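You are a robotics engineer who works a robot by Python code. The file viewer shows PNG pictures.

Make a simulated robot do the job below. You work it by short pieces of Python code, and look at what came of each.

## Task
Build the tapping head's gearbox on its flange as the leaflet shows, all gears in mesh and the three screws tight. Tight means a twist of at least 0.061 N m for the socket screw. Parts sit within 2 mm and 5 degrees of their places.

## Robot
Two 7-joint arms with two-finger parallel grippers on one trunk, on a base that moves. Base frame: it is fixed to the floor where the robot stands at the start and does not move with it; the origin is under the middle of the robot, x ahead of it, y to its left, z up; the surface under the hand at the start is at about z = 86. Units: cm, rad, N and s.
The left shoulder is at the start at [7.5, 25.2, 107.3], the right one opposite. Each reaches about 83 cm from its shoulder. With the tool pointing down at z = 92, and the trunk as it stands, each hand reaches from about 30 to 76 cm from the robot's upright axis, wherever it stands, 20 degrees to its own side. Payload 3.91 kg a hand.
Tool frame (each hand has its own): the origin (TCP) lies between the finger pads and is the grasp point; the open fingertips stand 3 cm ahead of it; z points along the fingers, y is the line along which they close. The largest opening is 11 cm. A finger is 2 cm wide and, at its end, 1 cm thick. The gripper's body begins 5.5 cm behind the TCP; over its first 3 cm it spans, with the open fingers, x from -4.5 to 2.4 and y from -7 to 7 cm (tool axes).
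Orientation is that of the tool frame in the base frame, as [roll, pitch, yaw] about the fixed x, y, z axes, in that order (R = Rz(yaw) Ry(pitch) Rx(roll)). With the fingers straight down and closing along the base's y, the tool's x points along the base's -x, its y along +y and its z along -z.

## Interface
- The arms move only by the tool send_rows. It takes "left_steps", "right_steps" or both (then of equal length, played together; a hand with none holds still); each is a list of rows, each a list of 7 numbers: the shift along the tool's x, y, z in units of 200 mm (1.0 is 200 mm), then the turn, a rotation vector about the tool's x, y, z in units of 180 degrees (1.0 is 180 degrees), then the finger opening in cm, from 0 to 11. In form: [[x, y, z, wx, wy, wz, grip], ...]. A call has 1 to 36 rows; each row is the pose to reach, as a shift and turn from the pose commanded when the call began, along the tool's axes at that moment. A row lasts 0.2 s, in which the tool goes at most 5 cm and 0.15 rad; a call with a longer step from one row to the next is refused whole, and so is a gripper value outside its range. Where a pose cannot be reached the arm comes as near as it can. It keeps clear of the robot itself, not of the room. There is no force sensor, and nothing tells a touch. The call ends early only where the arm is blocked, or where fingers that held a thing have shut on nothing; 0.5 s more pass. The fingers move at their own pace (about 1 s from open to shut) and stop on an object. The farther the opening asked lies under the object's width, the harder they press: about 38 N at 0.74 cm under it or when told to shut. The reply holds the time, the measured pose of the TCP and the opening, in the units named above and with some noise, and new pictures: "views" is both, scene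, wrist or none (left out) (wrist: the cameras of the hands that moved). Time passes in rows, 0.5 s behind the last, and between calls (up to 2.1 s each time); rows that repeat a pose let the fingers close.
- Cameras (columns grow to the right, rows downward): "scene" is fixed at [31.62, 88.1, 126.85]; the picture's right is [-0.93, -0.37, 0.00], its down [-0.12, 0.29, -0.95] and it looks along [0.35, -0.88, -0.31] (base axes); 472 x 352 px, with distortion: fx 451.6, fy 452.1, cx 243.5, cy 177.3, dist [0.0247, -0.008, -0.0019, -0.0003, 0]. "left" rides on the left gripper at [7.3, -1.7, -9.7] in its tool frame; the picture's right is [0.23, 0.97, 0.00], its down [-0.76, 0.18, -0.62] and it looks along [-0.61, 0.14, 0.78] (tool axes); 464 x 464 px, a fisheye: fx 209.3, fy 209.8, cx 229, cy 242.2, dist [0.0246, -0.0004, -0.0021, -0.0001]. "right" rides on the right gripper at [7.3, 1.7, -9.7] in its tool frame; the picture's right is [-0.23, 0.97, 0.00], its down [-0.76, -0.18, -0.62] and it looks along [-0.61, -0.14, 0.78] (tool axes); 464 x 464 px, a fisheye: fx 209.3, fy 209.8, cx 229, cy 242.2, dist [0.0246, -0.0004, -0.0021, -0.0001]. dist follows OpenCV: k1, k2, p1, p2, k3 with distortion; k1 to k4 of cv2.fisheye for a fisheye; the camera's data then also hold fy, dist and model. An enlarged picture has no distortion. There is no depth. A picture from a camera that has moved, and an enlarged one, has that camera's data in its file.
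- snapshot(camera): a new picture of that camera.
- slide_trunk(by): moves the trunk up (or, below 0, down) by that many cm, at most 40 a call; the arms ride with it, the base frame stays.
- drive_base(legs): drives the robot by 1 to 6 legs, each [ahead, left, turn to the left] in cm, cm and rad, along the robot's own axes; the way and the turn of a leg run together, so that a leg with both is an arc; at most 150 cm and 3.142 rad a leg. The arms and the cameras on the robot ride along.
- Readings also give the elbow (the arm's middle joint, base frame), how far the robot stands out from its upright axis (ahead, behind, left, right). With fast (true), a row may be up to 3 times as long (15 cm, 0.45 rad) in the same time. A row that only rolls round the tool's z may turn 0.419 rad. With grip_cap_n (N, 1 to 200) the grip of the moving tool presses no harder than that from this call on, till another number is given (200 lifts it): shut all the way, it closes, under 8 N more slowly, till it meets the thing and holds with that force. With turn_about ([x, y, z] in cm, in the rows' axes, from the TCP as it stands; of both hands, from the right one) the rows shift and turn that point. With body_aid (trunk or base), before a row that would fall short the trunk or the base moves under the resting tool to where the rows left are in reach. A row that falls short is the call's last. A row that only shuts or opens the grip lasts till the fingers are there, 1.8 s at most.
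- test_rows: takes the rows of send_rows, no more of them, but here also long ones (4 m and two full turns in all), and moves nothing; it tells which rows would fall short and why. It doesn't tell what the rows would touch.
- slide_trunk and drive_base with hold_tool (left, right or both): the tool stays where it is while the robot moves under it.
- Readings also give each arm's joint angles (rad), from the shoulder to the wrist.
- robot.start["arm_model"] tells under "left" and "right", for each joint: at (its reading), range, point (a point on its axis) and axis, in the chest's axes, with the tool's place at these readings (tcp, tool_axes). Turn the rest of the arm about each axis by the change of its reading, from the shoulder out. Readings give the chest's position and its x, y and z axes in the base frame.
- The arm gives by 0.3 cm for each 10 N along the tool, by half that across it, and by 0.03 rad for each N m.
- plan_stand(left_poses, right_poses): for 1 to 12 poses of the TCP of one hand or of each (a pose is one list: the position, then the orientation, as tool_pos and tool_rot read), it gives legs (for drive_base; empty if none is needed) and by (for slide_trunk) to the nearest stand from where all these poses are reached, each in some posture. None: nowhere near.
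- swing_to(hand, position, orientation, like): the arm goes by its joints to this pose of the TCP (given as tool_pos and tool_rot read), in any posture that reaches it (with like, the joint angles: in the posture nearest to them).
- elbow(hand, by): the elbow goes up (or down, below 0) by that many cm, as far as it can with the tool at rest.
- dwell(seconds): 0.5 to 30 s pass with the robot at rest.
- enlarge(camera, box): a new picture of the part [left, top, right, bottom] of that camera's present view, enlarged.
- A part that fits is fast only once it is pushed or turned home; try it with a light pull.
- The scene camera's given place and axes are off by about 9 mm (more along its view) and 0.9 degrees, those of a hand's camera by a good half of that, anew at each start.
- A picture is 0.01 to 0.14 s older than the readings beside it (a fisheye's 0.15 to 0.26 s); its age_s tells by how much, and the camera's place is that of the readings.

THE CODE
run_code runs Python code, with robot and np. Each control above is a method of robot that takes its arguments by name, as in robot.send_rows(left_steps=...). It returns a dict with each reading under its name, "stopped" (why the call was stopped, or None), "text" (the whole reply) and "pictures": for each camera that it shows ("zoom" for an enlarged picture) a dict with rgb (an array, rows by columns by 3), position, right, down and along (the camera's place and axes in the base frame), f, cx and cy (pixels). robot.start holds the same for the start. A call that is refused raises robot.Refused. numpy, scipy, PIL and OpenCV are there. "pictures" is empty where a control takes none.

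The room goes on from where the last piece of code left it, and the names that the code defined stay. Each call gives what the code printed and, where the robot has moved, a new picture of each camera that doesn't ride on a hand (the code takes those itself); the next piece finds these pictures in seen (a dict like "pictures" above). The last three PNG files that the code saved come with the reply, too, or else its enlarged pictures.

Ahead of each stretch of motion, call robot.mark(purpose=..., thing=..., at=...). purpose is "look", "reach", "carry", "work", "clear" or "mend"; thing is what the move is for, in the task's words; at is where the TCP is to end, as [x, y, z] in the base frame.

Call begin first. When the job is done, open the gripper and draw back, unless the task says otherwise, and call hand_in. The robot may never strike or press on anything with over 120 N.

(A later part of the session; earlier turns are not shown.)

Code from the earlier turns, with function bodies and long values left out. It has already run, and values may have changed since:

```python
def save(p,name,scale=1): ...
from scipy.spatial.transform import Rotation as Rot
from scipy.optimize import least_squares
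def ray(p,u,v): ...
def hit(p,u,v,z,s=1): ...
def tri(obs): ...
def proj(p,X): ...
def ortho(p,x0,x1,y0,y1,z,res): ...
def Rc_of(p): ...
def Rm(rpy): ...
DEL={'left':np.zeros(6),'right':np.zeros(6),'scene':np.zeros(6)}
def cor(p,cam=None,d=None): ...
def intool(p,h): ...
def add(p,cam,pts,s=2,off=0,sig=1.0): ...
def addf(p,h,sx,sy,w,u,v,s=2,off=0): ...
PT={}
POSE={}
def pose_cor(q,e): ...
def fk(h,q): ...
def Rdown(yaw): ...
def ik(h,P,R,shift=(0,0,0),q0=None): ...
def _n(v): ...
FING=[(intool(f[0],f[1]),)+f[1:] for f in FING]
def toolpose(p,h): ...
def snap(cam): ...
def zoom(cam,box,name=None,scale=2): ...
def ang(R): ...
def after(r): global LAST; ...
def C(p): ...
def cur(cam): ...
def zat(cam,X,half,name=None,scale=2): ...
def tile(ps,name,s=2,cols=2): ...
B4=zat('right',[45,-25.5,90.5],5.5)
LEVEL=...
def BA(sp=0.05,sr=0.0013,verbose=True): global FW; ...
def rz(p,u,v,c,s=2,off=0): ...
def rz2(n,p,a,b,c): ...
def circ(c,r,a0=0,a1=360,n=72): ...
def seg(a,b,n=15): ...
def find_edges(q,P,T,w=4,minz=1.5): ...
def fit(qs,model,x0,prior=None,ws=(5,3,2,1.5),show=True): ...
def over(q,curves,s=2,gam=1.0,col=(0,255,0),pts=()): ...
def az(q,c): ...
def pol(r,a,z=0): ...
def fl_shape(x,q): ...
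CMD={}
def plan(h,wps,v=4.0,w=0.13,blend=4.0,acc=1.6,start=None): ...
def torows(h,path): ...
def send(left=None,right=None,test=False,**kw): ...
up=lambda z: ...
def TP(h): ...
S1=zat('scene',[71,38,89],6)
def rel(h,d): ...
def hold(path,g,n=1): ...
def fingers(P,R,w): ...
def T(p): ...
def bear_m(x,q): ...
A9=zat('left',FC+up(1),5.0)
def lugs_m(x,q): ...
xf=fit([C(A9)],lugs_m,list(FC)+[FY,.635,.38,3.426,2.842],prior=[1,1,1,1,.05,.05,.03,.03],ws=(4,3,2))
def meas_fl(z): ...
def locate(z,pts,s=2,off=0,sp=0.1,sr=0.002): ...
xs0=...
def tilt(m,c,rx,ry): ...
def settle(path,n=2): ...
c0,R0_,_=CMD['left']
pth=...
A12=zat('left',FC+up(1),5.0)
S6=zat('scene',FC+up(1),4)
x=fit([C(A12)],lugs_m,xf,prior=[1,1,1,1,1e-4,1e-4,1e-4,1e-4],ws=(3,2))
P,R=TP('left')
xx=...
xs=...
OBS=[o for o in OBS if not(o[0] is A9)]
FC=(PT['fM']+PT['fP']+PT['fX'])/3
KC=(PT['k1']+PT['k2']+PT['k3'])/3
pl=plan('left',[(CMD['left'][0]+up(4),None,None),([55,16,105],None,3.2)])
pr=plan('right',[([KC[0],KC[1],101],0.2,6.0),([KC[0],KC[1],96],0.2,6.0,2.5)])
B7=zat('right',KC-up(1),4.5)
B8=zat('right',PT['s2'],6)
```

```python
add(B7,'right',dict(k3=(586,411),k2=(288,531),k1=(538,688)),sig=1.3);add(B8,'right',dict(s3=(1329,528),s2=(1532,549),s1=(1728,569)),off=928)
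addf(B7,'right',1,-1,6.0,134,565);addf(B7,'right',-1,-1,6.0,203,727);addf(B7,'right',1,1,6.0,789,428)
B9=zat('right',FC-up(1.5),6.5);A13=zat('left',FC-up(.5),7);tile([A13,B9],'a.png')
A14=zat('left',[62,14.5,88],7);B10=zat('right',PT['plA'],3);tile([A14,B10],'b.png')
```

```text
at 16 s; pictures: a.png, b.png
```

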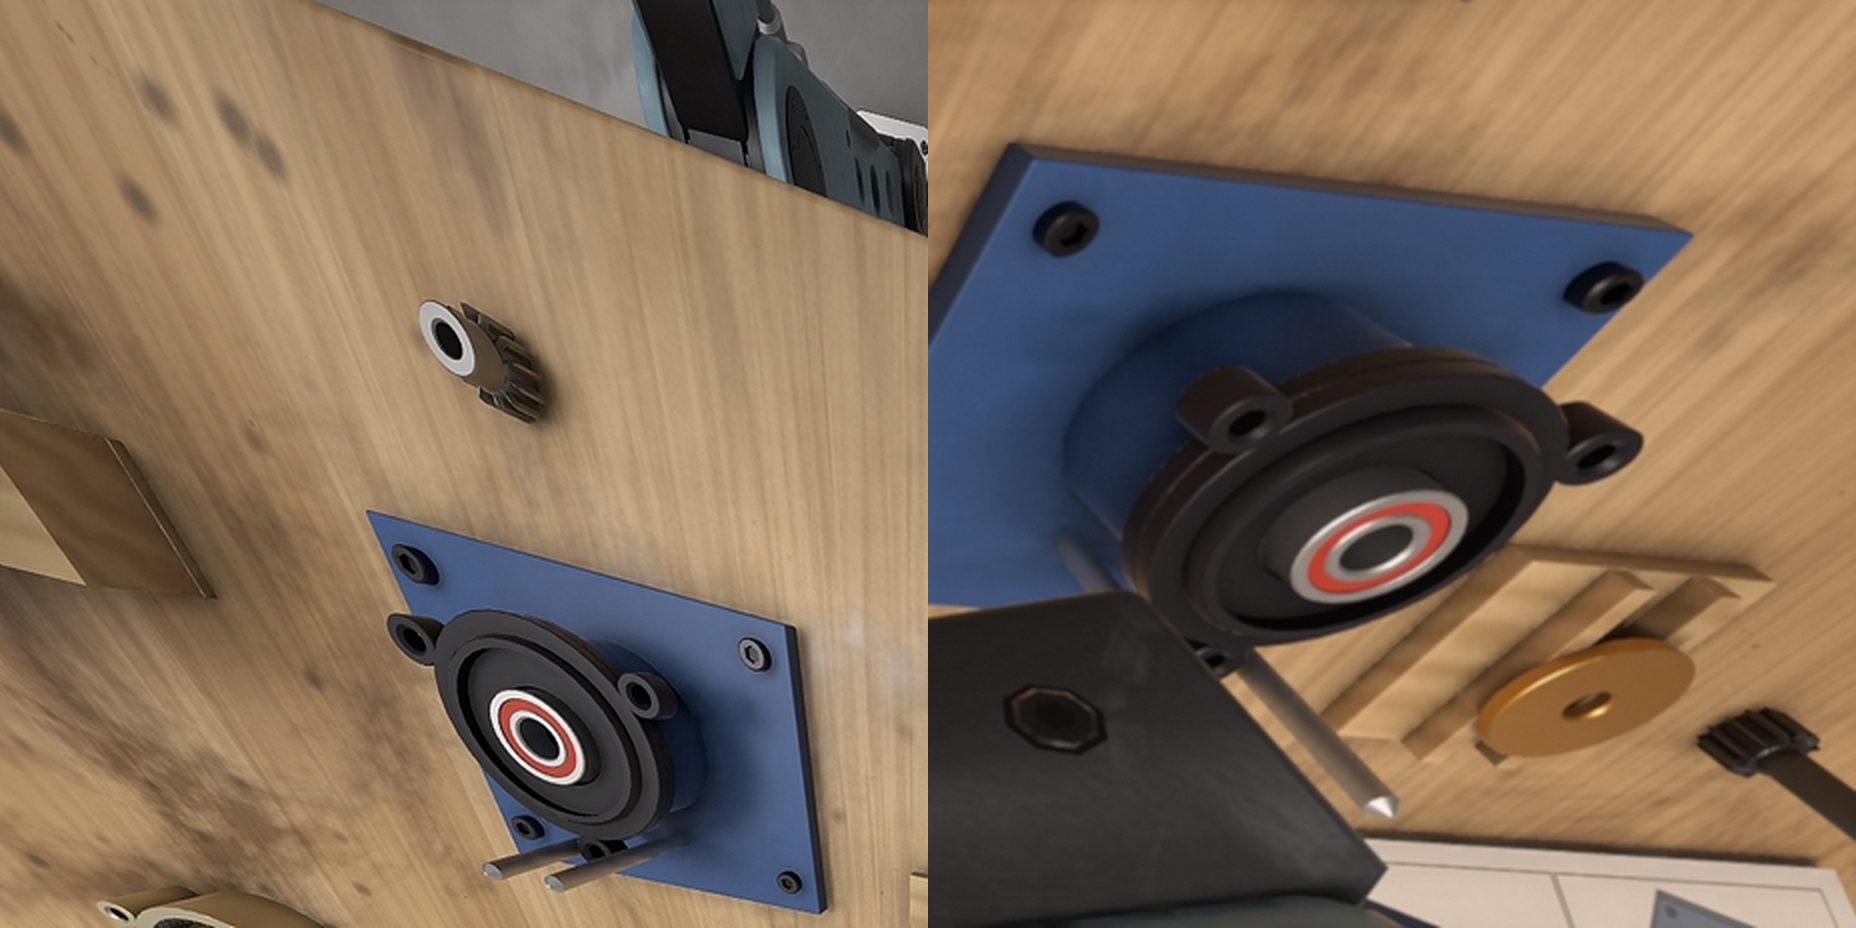

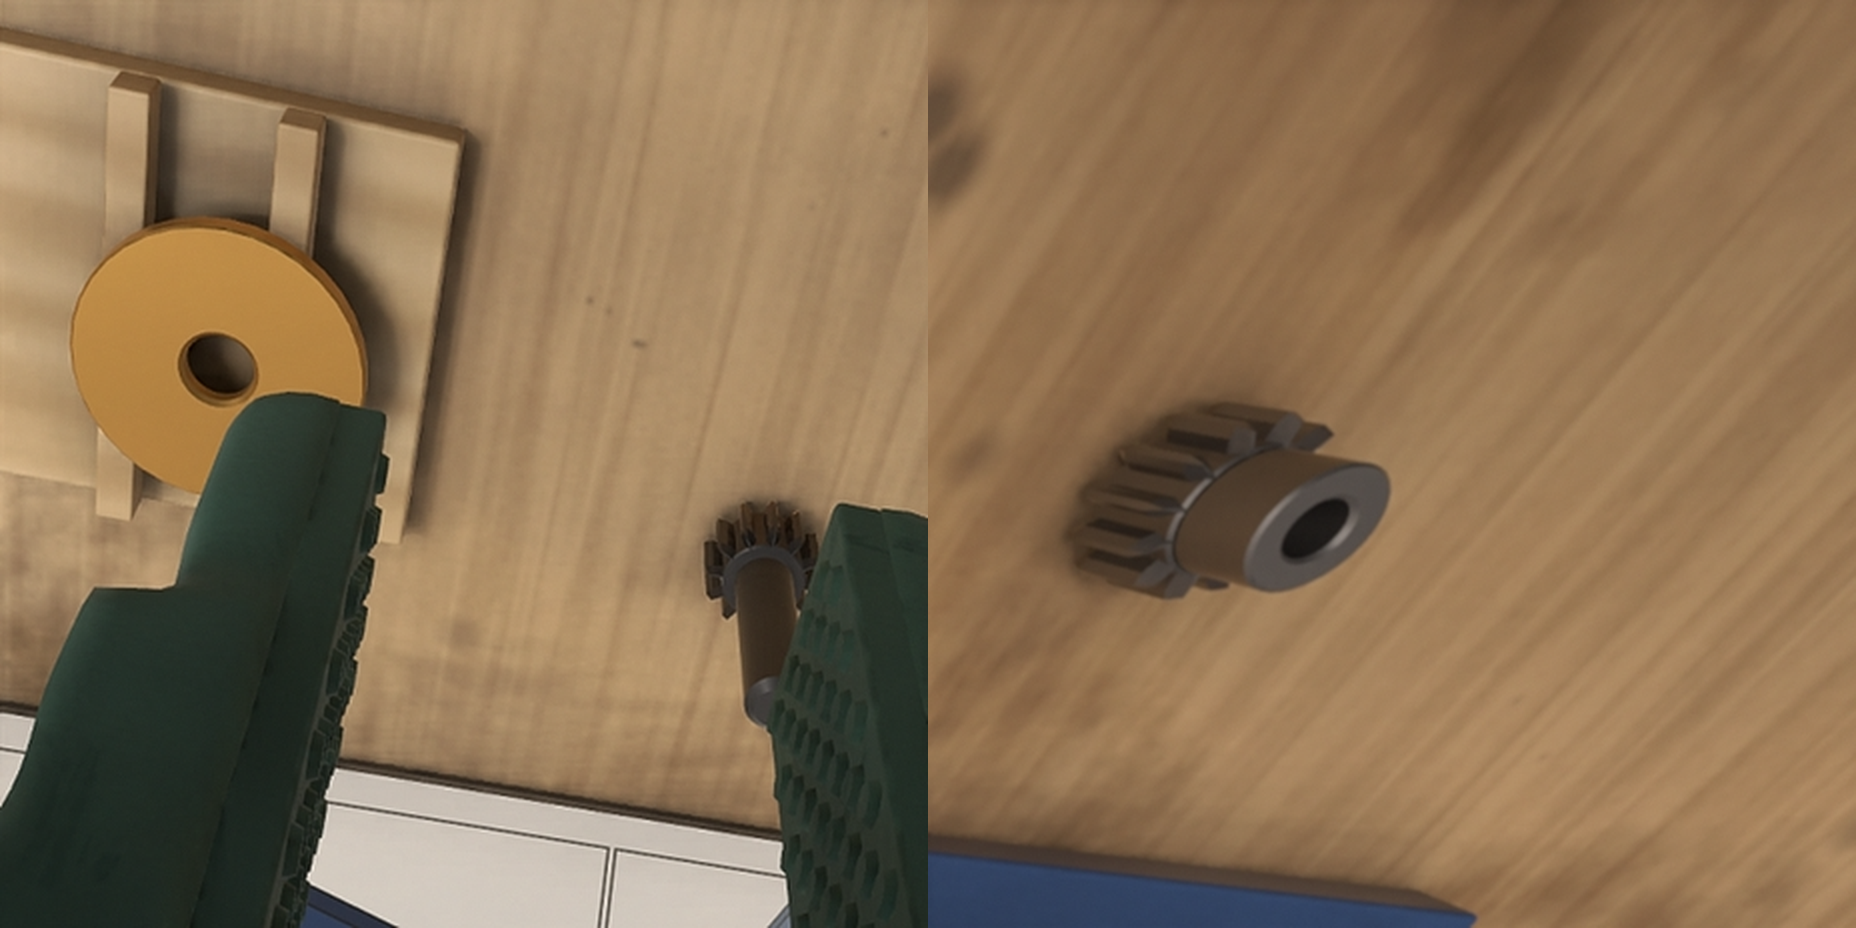

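```python
add(A13,'left',dict(plA=(448,338),bMM=(407,564),bMP=(751,655),bPP=(788,883),bPM=(523,828),fM=(410,638),fP=(638,694),gM=(488,874),gP=(551,885),brg=(539,737),r3=(116,913)))
add(B9,'right',dict(bMM=(1071,232),bMP=(1614,291),fM=(1250,423),fP=(1601,456),brg=(1380,547),gP=(1389,815),wash=(1589,707)),off=928,sig=1.5)
add(A14,'left',dict(wash=(218,369)));add(B10,'right',dict(plA=(1319,528)),off=928,sig=2)
addf(A14,'left',1,-1,3.2,386,412);addf(A14,'left',1,1,3.2,836,502)
OBS=[o for o in OBS if o[1] not in('cMM','cMP','cPP')]
import inspect
LOOSE={('left',2):4,('left',1):2,('right',1):2}
def BA(sp=0.07,sr=0.0013,verbose=True):
    global FW
    seenby={}
    for o in OBS: seenby.setdefault(o[1],set()).add((o[0]['cam'],o[0]['stop'] if o[0]['cam']!='scene' else 0))
    names=sorted(n for n in seenby if len(seenby[n])>1)
    ob=[o for o in OBS if o[1] in names]
    stops=sorted({(o[0]['cam'],o[0]['stop']) for o in ob if o[0]['cam']!='scene'});LS=np.array([[LOOSE.get(k,1)] for k in stops])
    P0=[PT[n] if n in PT else tri([ray(C(o[0]),o[2],o[3]) for o in ob if o[1]==n])[0] for n in names]
    cams=['left','right','scene']
    x0=np.concatenate([DEL[c] for c in cams]+[FW]+P0+[POSE.get(k,np.zeros(6)) for k in stops])
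    groups={}
    for o in ob: groups.setdefault(id(o[0]),[]).append(o)
    G=[(g[0][0],[names.index(o[1]) for o in g],np.array([[o[2],o[3]] for o in g]),np.array([[o[4]] for o in g])) for g in groups.values()]
    LV=[[names.index(n) for n in g if n in names] for g in LEVEL]
    def res(x):
        D={c:x[6*i:6*i+6] for i,c in enumerate(cams)};fw=x[18:21];P=x[21:21+3*len(names)].reshape(-1,3);E=x[21+3*len(names):].reshape(-1,6);r=[];cache={}
        for p,ix,uv,sg in G:
            k=(p['cam'],p['stop'])
            if k not in cache:
                q=cor(p,d=D[p['cam']])
                if p['cam']!='scene': q=pose_cor(q,E[stops.index(k)])
                cache[k]={a:q[a] for a in('position','right','down','along')}
            r.append(((proj({**p,**cache[k]},P[ix])-uv)/sg/0.6).ravel())
        for p,h,sx,sy,w,u,v in FING:
            if h not in cache:
                q=cor(p,d=D[h]);cache[h]={a:q[a] for a in('position','right','down','along')}
            r.append((proj({**p,**cache[h]},[sx*fw[0],sy*(w/2+fw[2]),fw[1]])-[u,v])/1.2)
        for c in cams: r.append(D[c]/(np.array([.9,.9,1.5,.016,.016,.016]) if c=='scene' else np.array([.5,.5,.8,.009,.009,.009])))
        r.append((fw-[1,3,0.1])/[.1,.03,.05]);r.append((E/([sp]*3+[sr]*3)/LS).ravel())
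        for g in LV: r.append((P[g,2]-P[g,2].mean())/0.015)
        return np.concatenate(r)
    s=least_squares(res,x0,loss='soft_l1',f_scale=2,x_scale='jac',max_nfev=15);x=s.x
    sd=np.sqrt(np.diag(np.linalg.inv(s.jac.T@s.jac)))
    for i,c in enumerate(cams): DEL[c]=x[6*i:6*i+6]; print(c,DEL[c][:3],DEL[c][3:]*1000,'sd',sd[6*i:6*i+3],sd[6*i+3:6*i+6]*1000)
    FW=x[18:21];print('finger',FW,'rms',np.sqrt(np.mean(s.fun**2)))
    for i,n in enumerate(names):
        PT[n]=x[21+3*i:24+3*i]
        if verbose is True or (verbose and n in verbose): print(n,PT[n],sd[21+3*i:24+3*i])
    for i,k in enumerate(stops): POSE[k]=x[21+3*len(names)+6*i:][:6]
    k=0
    for p,ix,uv,sg in G:
        for j in ix:
            e=s.fun[k:k+2];k+=2
            if np.abs(e).max()>2.5: print('big',p['cam'],p['stop'],names[j],e)
    print('finger res',s.fun[k:k+2*len(FING)].round(1))
BA(verbose=['fM','fP','fX','k1','k2','k3','rMP','brg','plA','plB','t1','t4','s1','s2','s3','wash','sun','r1','r2','r3','gM','gP'])
FC=(PT['fM']+PT['fP']+PT['fX'])/3;KC=(PT['k1']+PT['k2']+PT['k3'])/3;print(FC,KC)
P,R=TP('right');print(P,ang(R)*1000,'pins centre in tool',R.T@(KC-P))
def car_m(x,q):
    c=x[:3];m=[circ(c,x[6],-100,100,50)]
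    for k in range(3): m.append(circ(c+pol(1.8,x[3]+k*2*np.pi/3,x[7]),x[8],n=16))
    return tilt(m,c,x[4],x[5])
xk=fit([C(B7),C(B4)],car_m,list(KC-up(2))+[.386,0,0,2.32,2.0,.19],ws=(4,3,2));print('disc top in tool',R.T@(xk[:3]-P))
tile([over(C(B7),car_m(xk,0)+fingers(P,R,6))],'a.png',1)
```

```text
left [ 0.442 -0.087  0.879] [-2.378  0.498 12.729] sd [0.026 0.032 0.051] [1.803 1.627 1.106]
right [-0.139 -0.037 -0.535] [-7.605  1.979  1.267] sd [0.027 0.038 0.054] [1.987 1.525 1.197]
scene [ 0.134 -0.214 -2.287] [ 5.167  8.073 -9.167] sd [0.134 0.153 0.198] [1.528 1.208 1.145]
finger [0.975 3.    0.09 ] rms 7.1534015988058535
brg [50.846 -3.976 91.588] [0.053 0.044 0.08 ]
fM [48.404 -7.219 90.901] [0.046 0.035 0.076]
fP [49.368 -0.35  90.897] [0.047 0.036 0.076]
fX [54.83  -4.602 90.92 ] [0.053 0.037 0.077]
gM [54.781 -5.577 94.597] [0.055 0.039 0.073]
gP [55.053 -3.593 94.6  ] [0.055 0.038 0.073]
k1 [ 46.757 -23.245  92.508] [0.05  0.048 0.08 ]
k2 [ 44.838 -25.695  92.534] [0.05  0.052 0.081]
k3 [ 43.672 -22.804  92.523] [0.048 0.047 0.079]
plA [41.367 -3.944 88.081] [0.044 0.037 0.08 ]
plB [70.843 31.843 88.073] [0.095 0.083 0.081]
r1 [ 66.974 -29.804  88.524] [0.084 0.069 0.095]
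r2 [ 60.218 -31.491  88.523] [0.073 0.068 0.095]
r3 [ 62.102 -24.829  88.533] [0.072 0.058 0.094]
rMP [ 43.845 -18.173  89.343] [0.05  0.053 0.084]
s1 [ 44.252 -29.832  91.802] [0.053 0.061 0.085]
s2 [ 43.76  -33.271  91.804] [0.056 0.071 0.086]
s3 [ 43.278 -36.731  91.804] [0.058 0.082 0.086]
sun [63.812 19.112 90.86 ] [0.076 0.061 0.08 ]
t1 [76.53  34.926 85.885] [0.109 0.093 0.087]
t4 [ 70.392 -29.3    85.886] [0.103 0.079 0.088]
wash [60.214 10.198 87.922] [0.065 0.049 0.082]
big right 0 plB [2.648 1.563]
big left 8 r3 [148.491  38.731]
finger res [-0.2 -0.3 -0.3 -1.  -0.4  0.4  0.1 -0.  -0.1  0.4  0.3 -0.2  0.5 -1.3 -0.2  3.6  1.8  1.7 -0.9  0.  -0.6 -1.4  0.1 -0.1 -0.5  0.1 -0.1 -0.6 -0.4
  0.1  1.5  0.2]
[50.868 -4.057 90.906] [ 45.089 -23.915  92.522]
[ 45.169 -23.876  96.127] [  0.466  -0.362 201.041] pins centre in tool [ 0.087 -0.024  3.605]
fit [ 45.089 -23.917  90.533   0.384  -0.001   0.002   2.296   1.995   0.178] n 191 med px 0.16
disc top in tool [ 0.089 -0.027  5.594]
at 16 s; pictures: a.png
```

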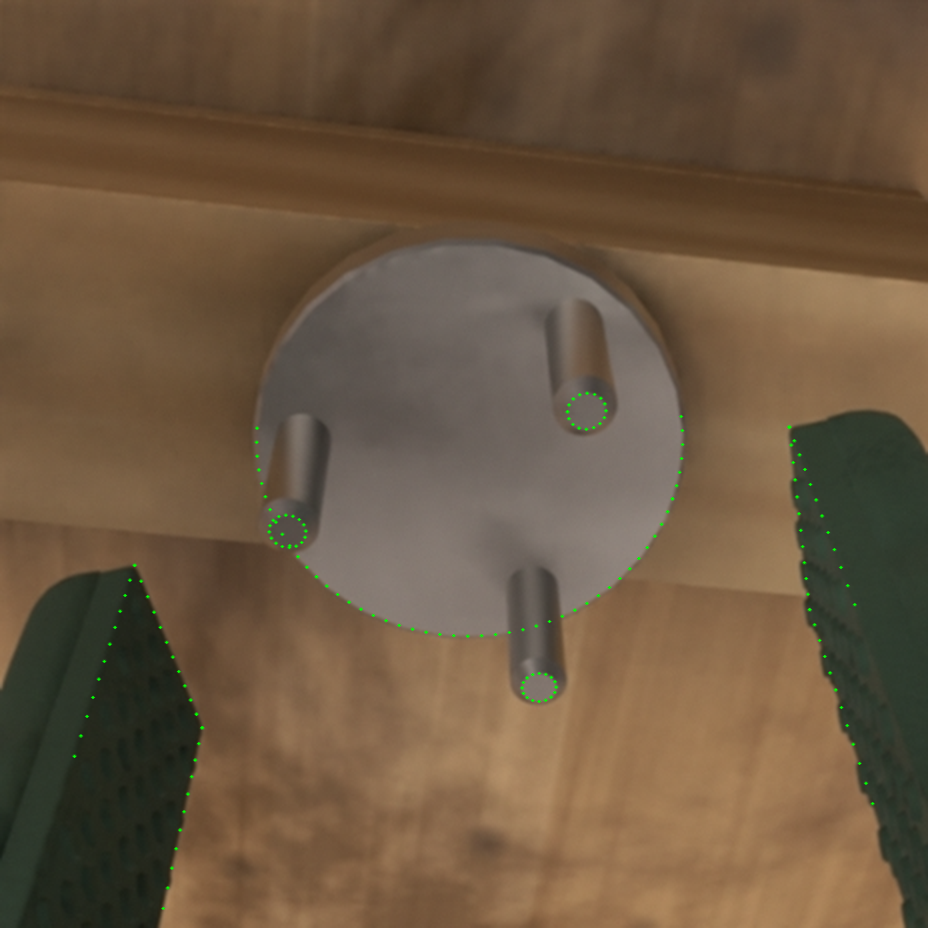

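```python
OBS=[(o[0],'r2')+o[2:] if (o[0] is A13 and o[1]=='r3') else o for o in OBS]
BA(verbose=['fM','brg','r1','t1','rMP'])
FC=(PT['fM']+PT['fP']+PT['fX'])/3;P,R=TP('right')
xk=fit([C(B7),C(B4)],car_m,xk,ws=(4,3,2));d=R.T@(xk[:3]-P);print(d)
tg=rel('right',d-[0,0,2.35])
robot.mark(purpose='reach',thing='planet carrier',at=tg.tolist())
r=send(right=hold(settle(plan('right',[(tg,None,5.7,2.0)]),1),0.0),grip_cap_n=30)
B11=zat('right',xk[:3]+up(.5),4.0)
FIX=[1,1,1,1,1,1,1e-5,1e-5,1e-5]
xk2=fit([C(B11)],car_m,xk,prior=FIX,ws=(6,4,3,2));P,R=TP('right');print('disc top in tool',R.T@(xk2[:3]-P))
tile([over(C(B11),car_m(xk2,0))],'a.png',1)
```

```text
left [ 0.453 -0.093  0.879] [-2.79  -0.264 12.724] sd [0.024 0.032 0.051] [1.72  1.542 1.087]
right [-0.143 -0.037 -0.534] [-7.561  2.198  1.214] sd [0.026 0.037 0.054] [1.977 1.518 1.185]
scene [ 0.173 -0.327 -2.349] [ 4.053  7.555 -9.521] sd [0.132 0.147 0.194] [1.477 1.19  1.135]
finger [0.975 3.    0.09 ] rms 0.6301944548707018
brg [50.841 -3.976 91.592] [0.053 0.043 0.079]
fM [48.402 -7.216 90.905] [0.045 0.034 0.075]
r1 [ 67.009 -29.817  88.488] [0.082 0.069 0.094]
rMP [ 43.849 -18.172  89.338] [0.05  0.053 0.084]
t1 [76.544 34.94  85.887] [0.107 0.091 0.086]
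big right 0 plB [2.585 1.622]
finger res [-0.2 -0.2 -0.2 -1.  -0.4  0.3  0.2 -0.  -0.1  0.4  0.3 -0.2  0.5 -1.3 -0.3  3.7  1.8  1.7 -1.  -0.  -0.6 -1.4  0.1 -0.1 -0.5  0.1 -0.1 -0.6 -0.5
  0.1  1.5  0.2]
fit [ 45.096 -23.918  90.525   0.384  -0.001   0.001   2.296   1.997   0.179] n 191 med px 0.15
[ 0.084 -0.028  5.604]
5 rows; cmd right [ 44.983 -24.009  92.746] [ -0.   0. 200.] 0.0
t 18.1 stopped None
left cam [ 55.075  16.071 105.081] [  -1.4    1.1 -140. ] read [54.99, 16.14, 105.08] [  -1.   -1. -141.] grip 3.18
right cam [ 45.081 -23.983  92.927] [ -0.8  -0.9 200.2] read [45.16, -23.99, 92.91] [ -2.  -1. 201.] grip 4.61
fit [ 45.171 -23.949  90.487   0.375  -0.014  -0.01    2.296   1.997   0.179] n 75 med px 0.30
disc top in tool [-0.093  0.018  2.44 ]
at 18 s; pictures: scene, a.png
```

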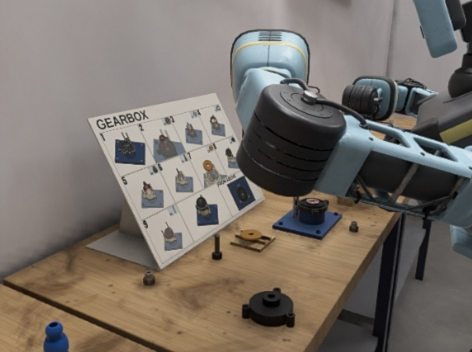

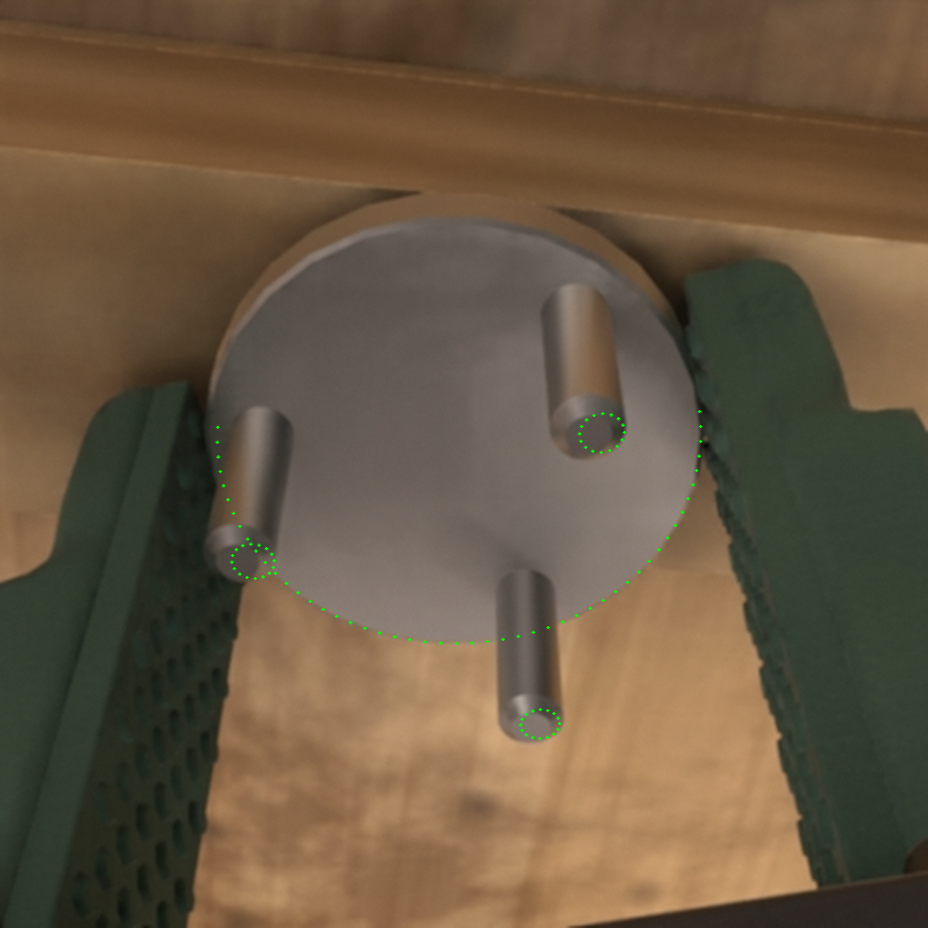

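```python
FY=-0.135
yk=0.2+(FY-0.384)
robot.mark(purpose='carry',thing='planet carrier',at=[FC[0],FC[1],94.5])
c0=CMD['right'][0];tg=np.array([FC[0]-.1,FC[1]-.05,99.3])
r=send(right=settle(plan('right',[(c0+up(4),None,None,2.0),(c0+up(8),None,None),(tg+up(1.7),yk,None),(tg,None,None,1.5)])))
def zat(cam,X,half,name=None,scale=2):
    p=C(cur(cam));X=np.array(X,float);uv=proj(p,X);D=X-p['position'];hp=half/np.linalg.norm(D)*p['f']
    if cam!='scene': hp*=(_n(D)@p['along'])**0.8
    H,W=p['rgb'].shape[:2];hv=hp*H/W
    return zoom(cam,[max(0,uv[0]-hp),max(0,uv[1]-hv),min(W,uv[0]+hp),min(H,uv[1]+hv)],name,scale)
B12=zat('right',FC+up(3.3),6.0);A15=zat('left',FC+up(3),5.5);S7=zat('scene',FC+up(2),6)
tile([B12,A15],'a.png');save(S7,'b.png',2)
```

```text
13 rows; cmd right [50.766 -4.104 99.3  ] [  -0.    0. -319.] 0.0
t 20.8 stopped None
left cam [ 55.066  16.069 105.092] [  -1.5    1.  -140.1] read [54.99, 16.14, 105.09] [  -1.   -1. -141.] grip 3.18
right cam [50.792 -4.    99.245] [  -5.    -0.9 -320.3] read [50.89, -4.12, 99.28] [  -2.   -3. -321.] grip 4.58
at 21 s; pictures: scene, a.png, b.png
```

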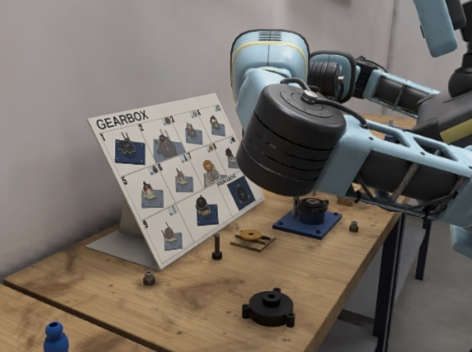

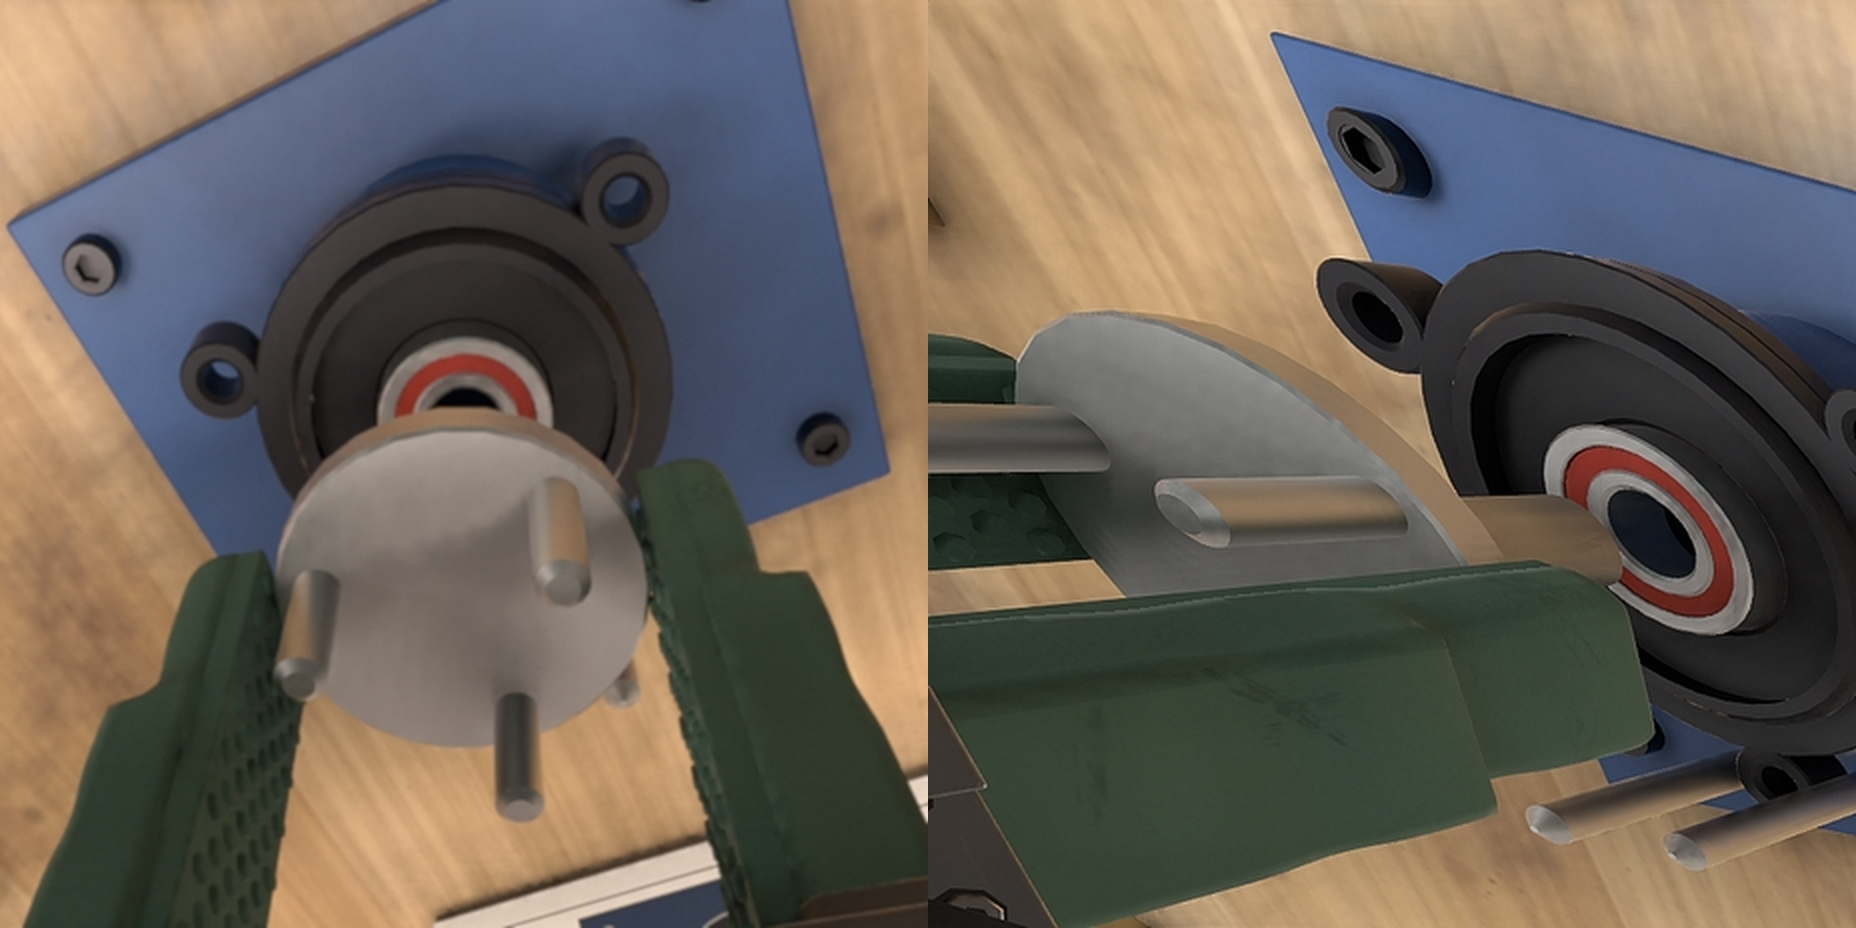

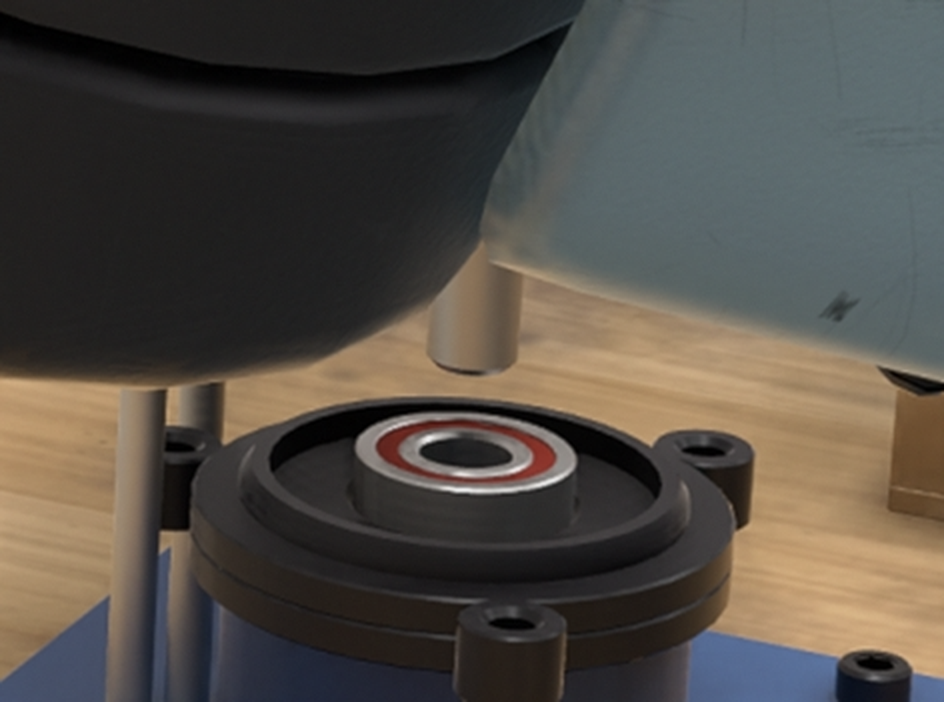

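```python
locate(B12,dict(fM=(219,379),fP=(625,199),bMM=(88,269),bPP=(826,443)))
locate(A15,dict(fM=(1369,316),bMM=(1362,150),brg=(1649,530),gM=(1533,828),gP=(1672,856)),off=928)
def sil(q,c,r,z0,z1,n=10,sides=(1,-1)):
    c=np.array(c,float);D=c-q['position'];dd=np.linalg.norm(D[:2]);u=_n([D[0],D[1],0]);nn=np.array([-u[1],u[0],0]);s_=r/dd
    return [seg(c+r*(s*nn*np.sqrt(1-s_**2)-u*s_)+up(z0),c+r*(s*nn*np.sqrt(1-s_**2)-u*s_)+up(z1),n) for s in sides]
def brg_m(x,q):
    a=(100,230) if q['cam']=='right' else (0,360)
    return [circ(x[:3],x[3],*a,n=50),circ(x[:3],x[4],*a,n=40)]
qs=[C(B12),C(A15),C(S7)]
xbr=fit(qs,brg_m,list(PT['brg'])+[1.15,.84],ws=(3,2))
def car2(x,q):
    c=x[:3];m=[]
    if q['cam']=='right':
        m=[circ(c,2.296,-80,50,40)]+[circ(c+pol(1.8,x[3]+k*2*np.pi/3,1.997),.179,n=16) for k in range(3)]
        for k in range(3): m+=sil(q,c+pol(1.8,x[3]+k*2*np.pi/3),x[8],.3,1.7,8)
    if q['cam']=='left':
        m=[circ(c,2.296,-150,-50,30)]+sil(q,c+pol(1.8,x[3]+2*np.pi/3),x[8],.3,1.7)+sil(q,c+pol(1.8,x[3]+4*np.pi/3),x[8],.2,1)+sil(q,c,x[6],-3.8,-2.7,sides=(-1,))
    if q['cam']=='scene': m=sil(q,c,x[6],-3.9,-3.3,12)+[circ(c-up(x[7]),x[6]-.1,70,130,8)]
    return tilt(m,c,x[4],x[5])
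P,R=TP('right');k2t=tri([ray(qs[0],563/2-.25,587/2-.25),ray(qs[1],(1179-928)/2-.25,513/2-.25)]);print(k2t)
c=k2t[0]-pol(1.8,FY+2*np.pi/3,2.0)
xc=fit(qs,car2,list(c)+[FY,0,0,.57,4.1,.29],prior=[1,1,1,.1,.05,.05,.05,.3,.03],ws=(4,3,2,1.5))
tip=xc[:3]+Rot.from_rotvec([xc[4],xc[5],0]).apply([0,0,-xc[7]]);print('disc-brg',xc[:3]-xbr[:3],'tip-brg',tip-xbr[:3],'tool',P,ang(R)*1000,'disc in tool',R.T@(xc[:3]-P))
tile([over(q,car2(xc,q)+brg_m(xbr,q)) for q in qs[:2]],'a.png',1);tile([over(qs[2],car2(xc,qs[2])+brg_m(xbr,qs[2]))],'b.png',1)
```

```text
locate [ 0.065 -0.082  0.003] [ 0.244 -0.788 -0.792] res [-0.2  0.6 -0.2 -0.1  0.4 -0.6 -0.   0.2]
locate [-0.018  0.033  0.08 ] [-0.249  0.629  0.162] res [-0.8 -1.   0.5  0.3 -0.1  0.8  0.6  0.3 -0.1 -0.2]
fit [50.89  -4.034 91.558  1.152  0.863] n 264 med px 0.38
(array([50.134, -2.442, 98.947]), [0.016, 0.016])
fit [50.834 -4.09  96.98  -0.136  0.01  -0.011  0.57   4.123  0.29 ] n 214 med px 0.19
disc-brg [-0.056 -0.057  5.422] tip-brg [-0.009 -0.016  1.3  ] tool [50.862 -4.085 99.252] [  -4.711   -1.69  -321.126] disc in tool [ 0.032 -0.005  2.272]
at 21 s; pictures: a.png, b.png
```

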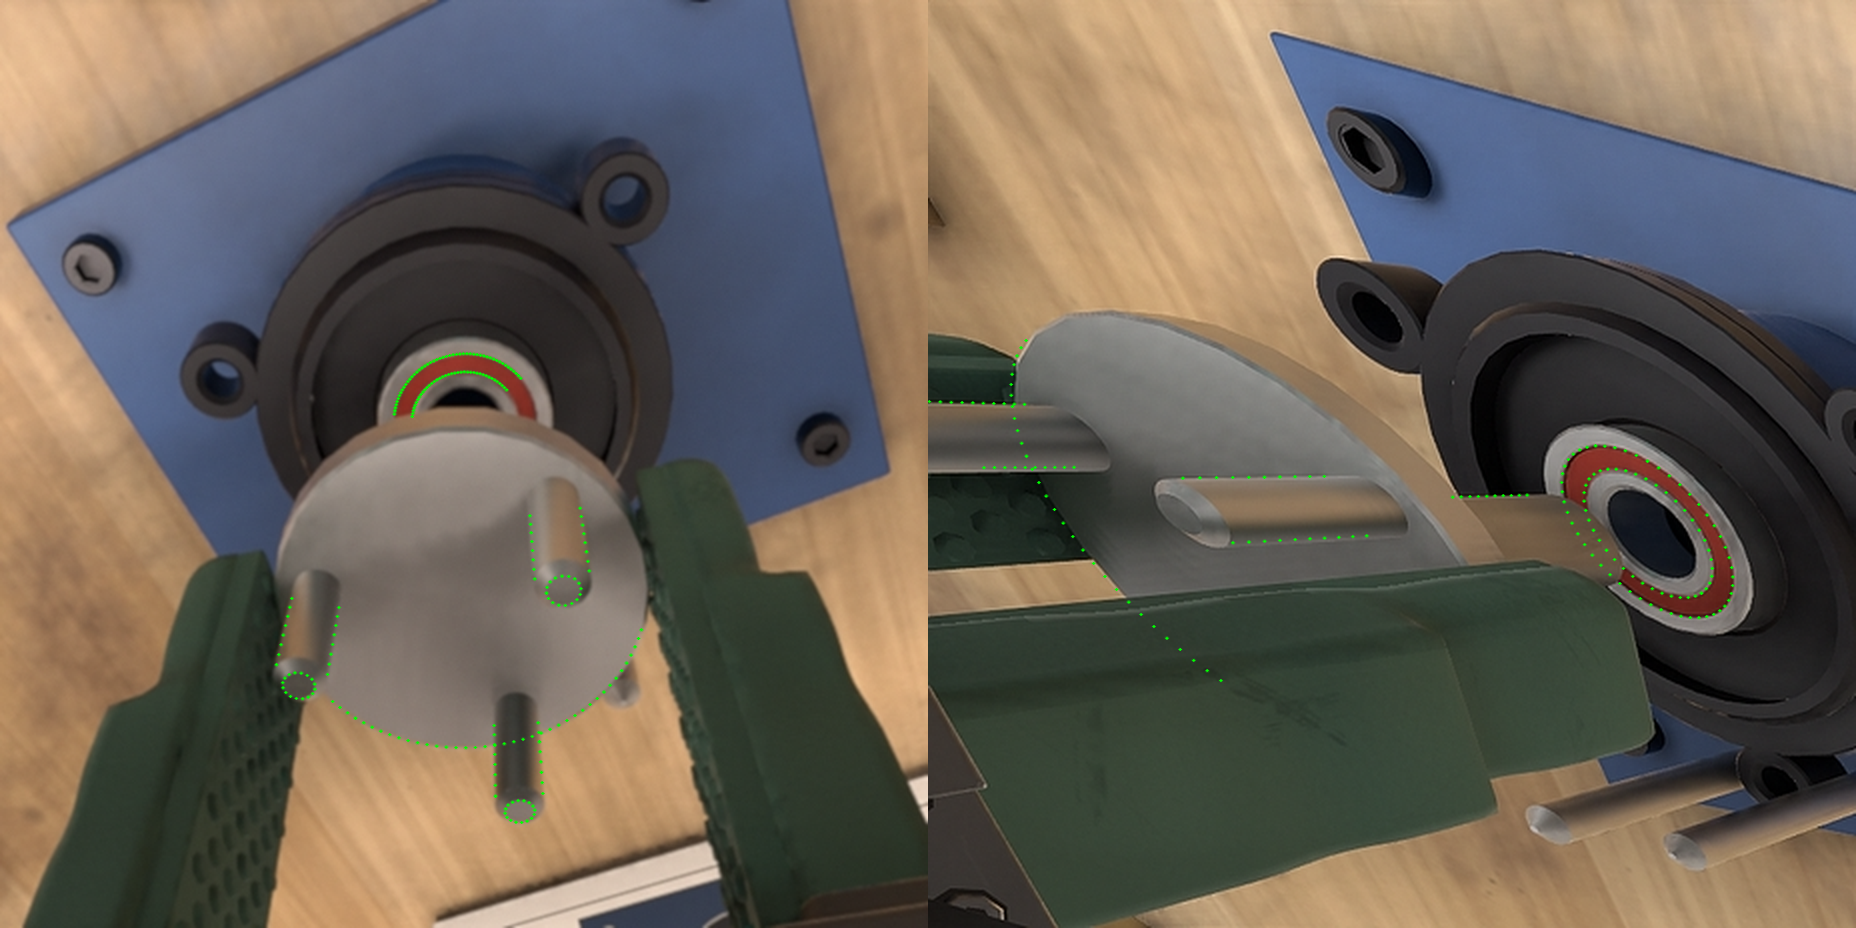

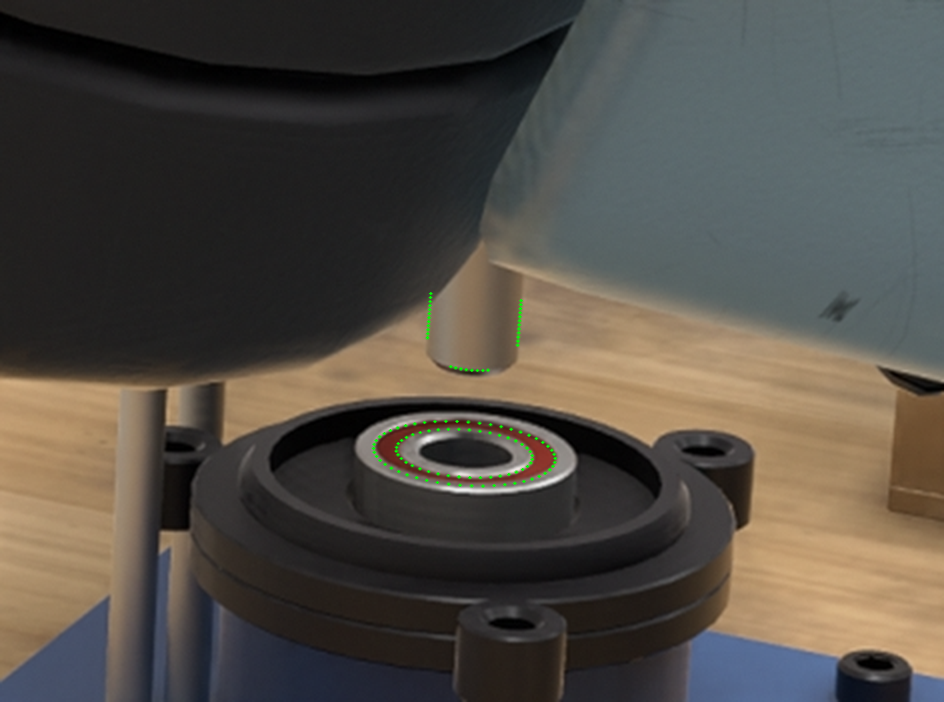

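```python
c0=CMD['right'][0].copy();KH=c0.copy()
r=send(right=settle(plan('right',[(c0+[0.015,0.025,-0.9],None,None,0.6),(c0+[0.02,0.03,-2.0],None,None,0.3)]),1))
S7=zat('scene',FC+up(2),6);B12=zat('right',FC+up(2.3),6.0);tile([B12,S7],'a.png')
```

```text
7 rows; cmd right [50.786 -4.074 97.3  ] [  -0.    0. -319.] 0.0
t 22.3 stopped None
left cam [ 55.085  16.07  105.081] [  -1.5    1.1 -140. ] read [55.0, 16.14, 105.08] [  -1.   -1. -141.] grip 3.18
right cam [50.936 -3.963 97.211] [  -3.5   -1.1 -319.8] read [50.89, -3.98, 97.37] [  -2.   -3. -319.] grip 4.58
at 22 s; pictures: scene, a.png
```

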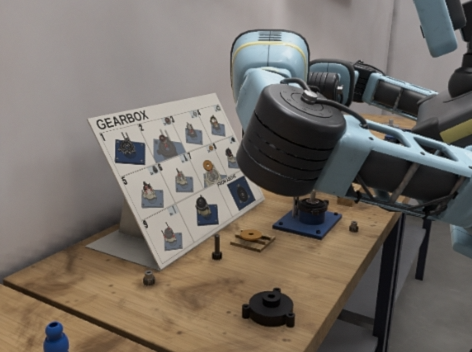

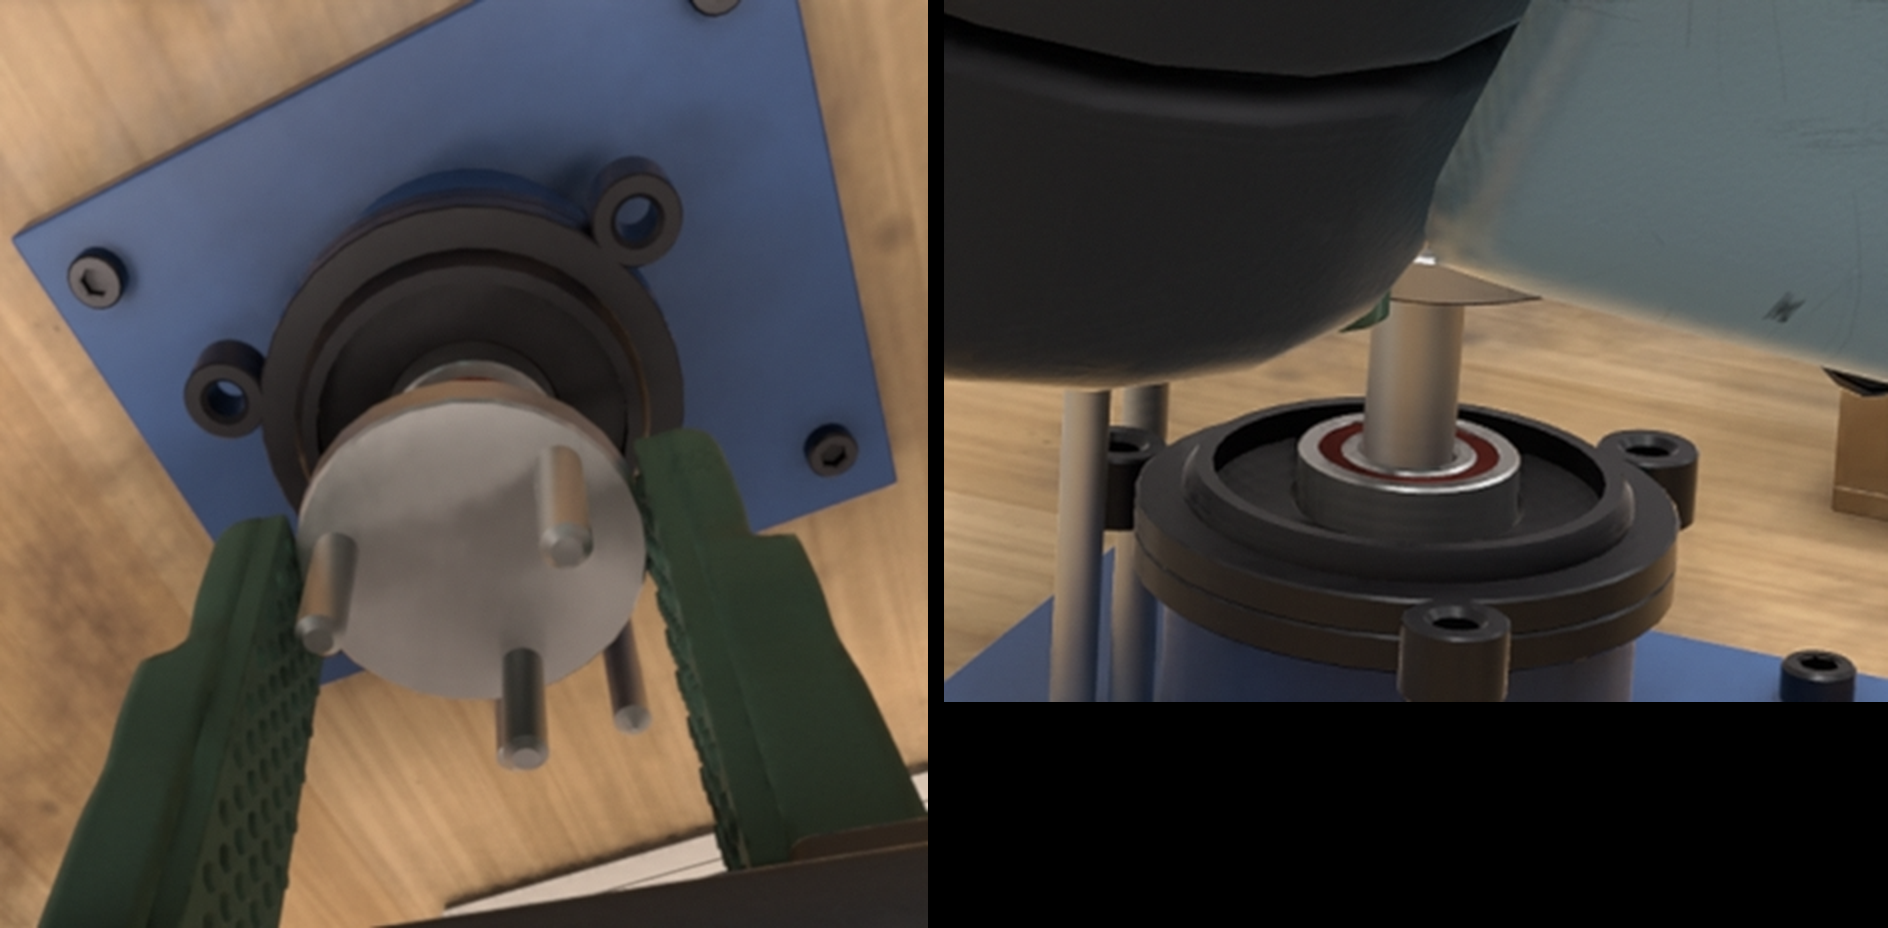

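```python
r=send(right=settle(plan('right',[(KH+[0.04,0.04,-4.85],None,None,0.6)]),1))
S7=zat('scene',FC+up(1.5),5);B12=zat('right',FC+up(1),5.5);tile([over(C(B12),[],gam=.8),over(C(S7),[],gam=.6)],'a.png',1)
```

```text
6 rows; cmd right [50.806 -4.064 94.45 ] [  -0.    0. -319.] 0.0
t 23.7 stopped None
left cam [ 55.073  16.07  105.07 ] [  -1.5    1.3 -140.1] read [54.99, 16.15, 105.07] [  -1.   -1. -141.] grip 3.18
right cam [50.812 -3.977 94.631] [  -5.2   -1.6 -319.4] read [50.97, -4.04, 94.64] [  -2.   -3. -319.] grip 4.58
at 24 s; pictures: scene, a.png
```

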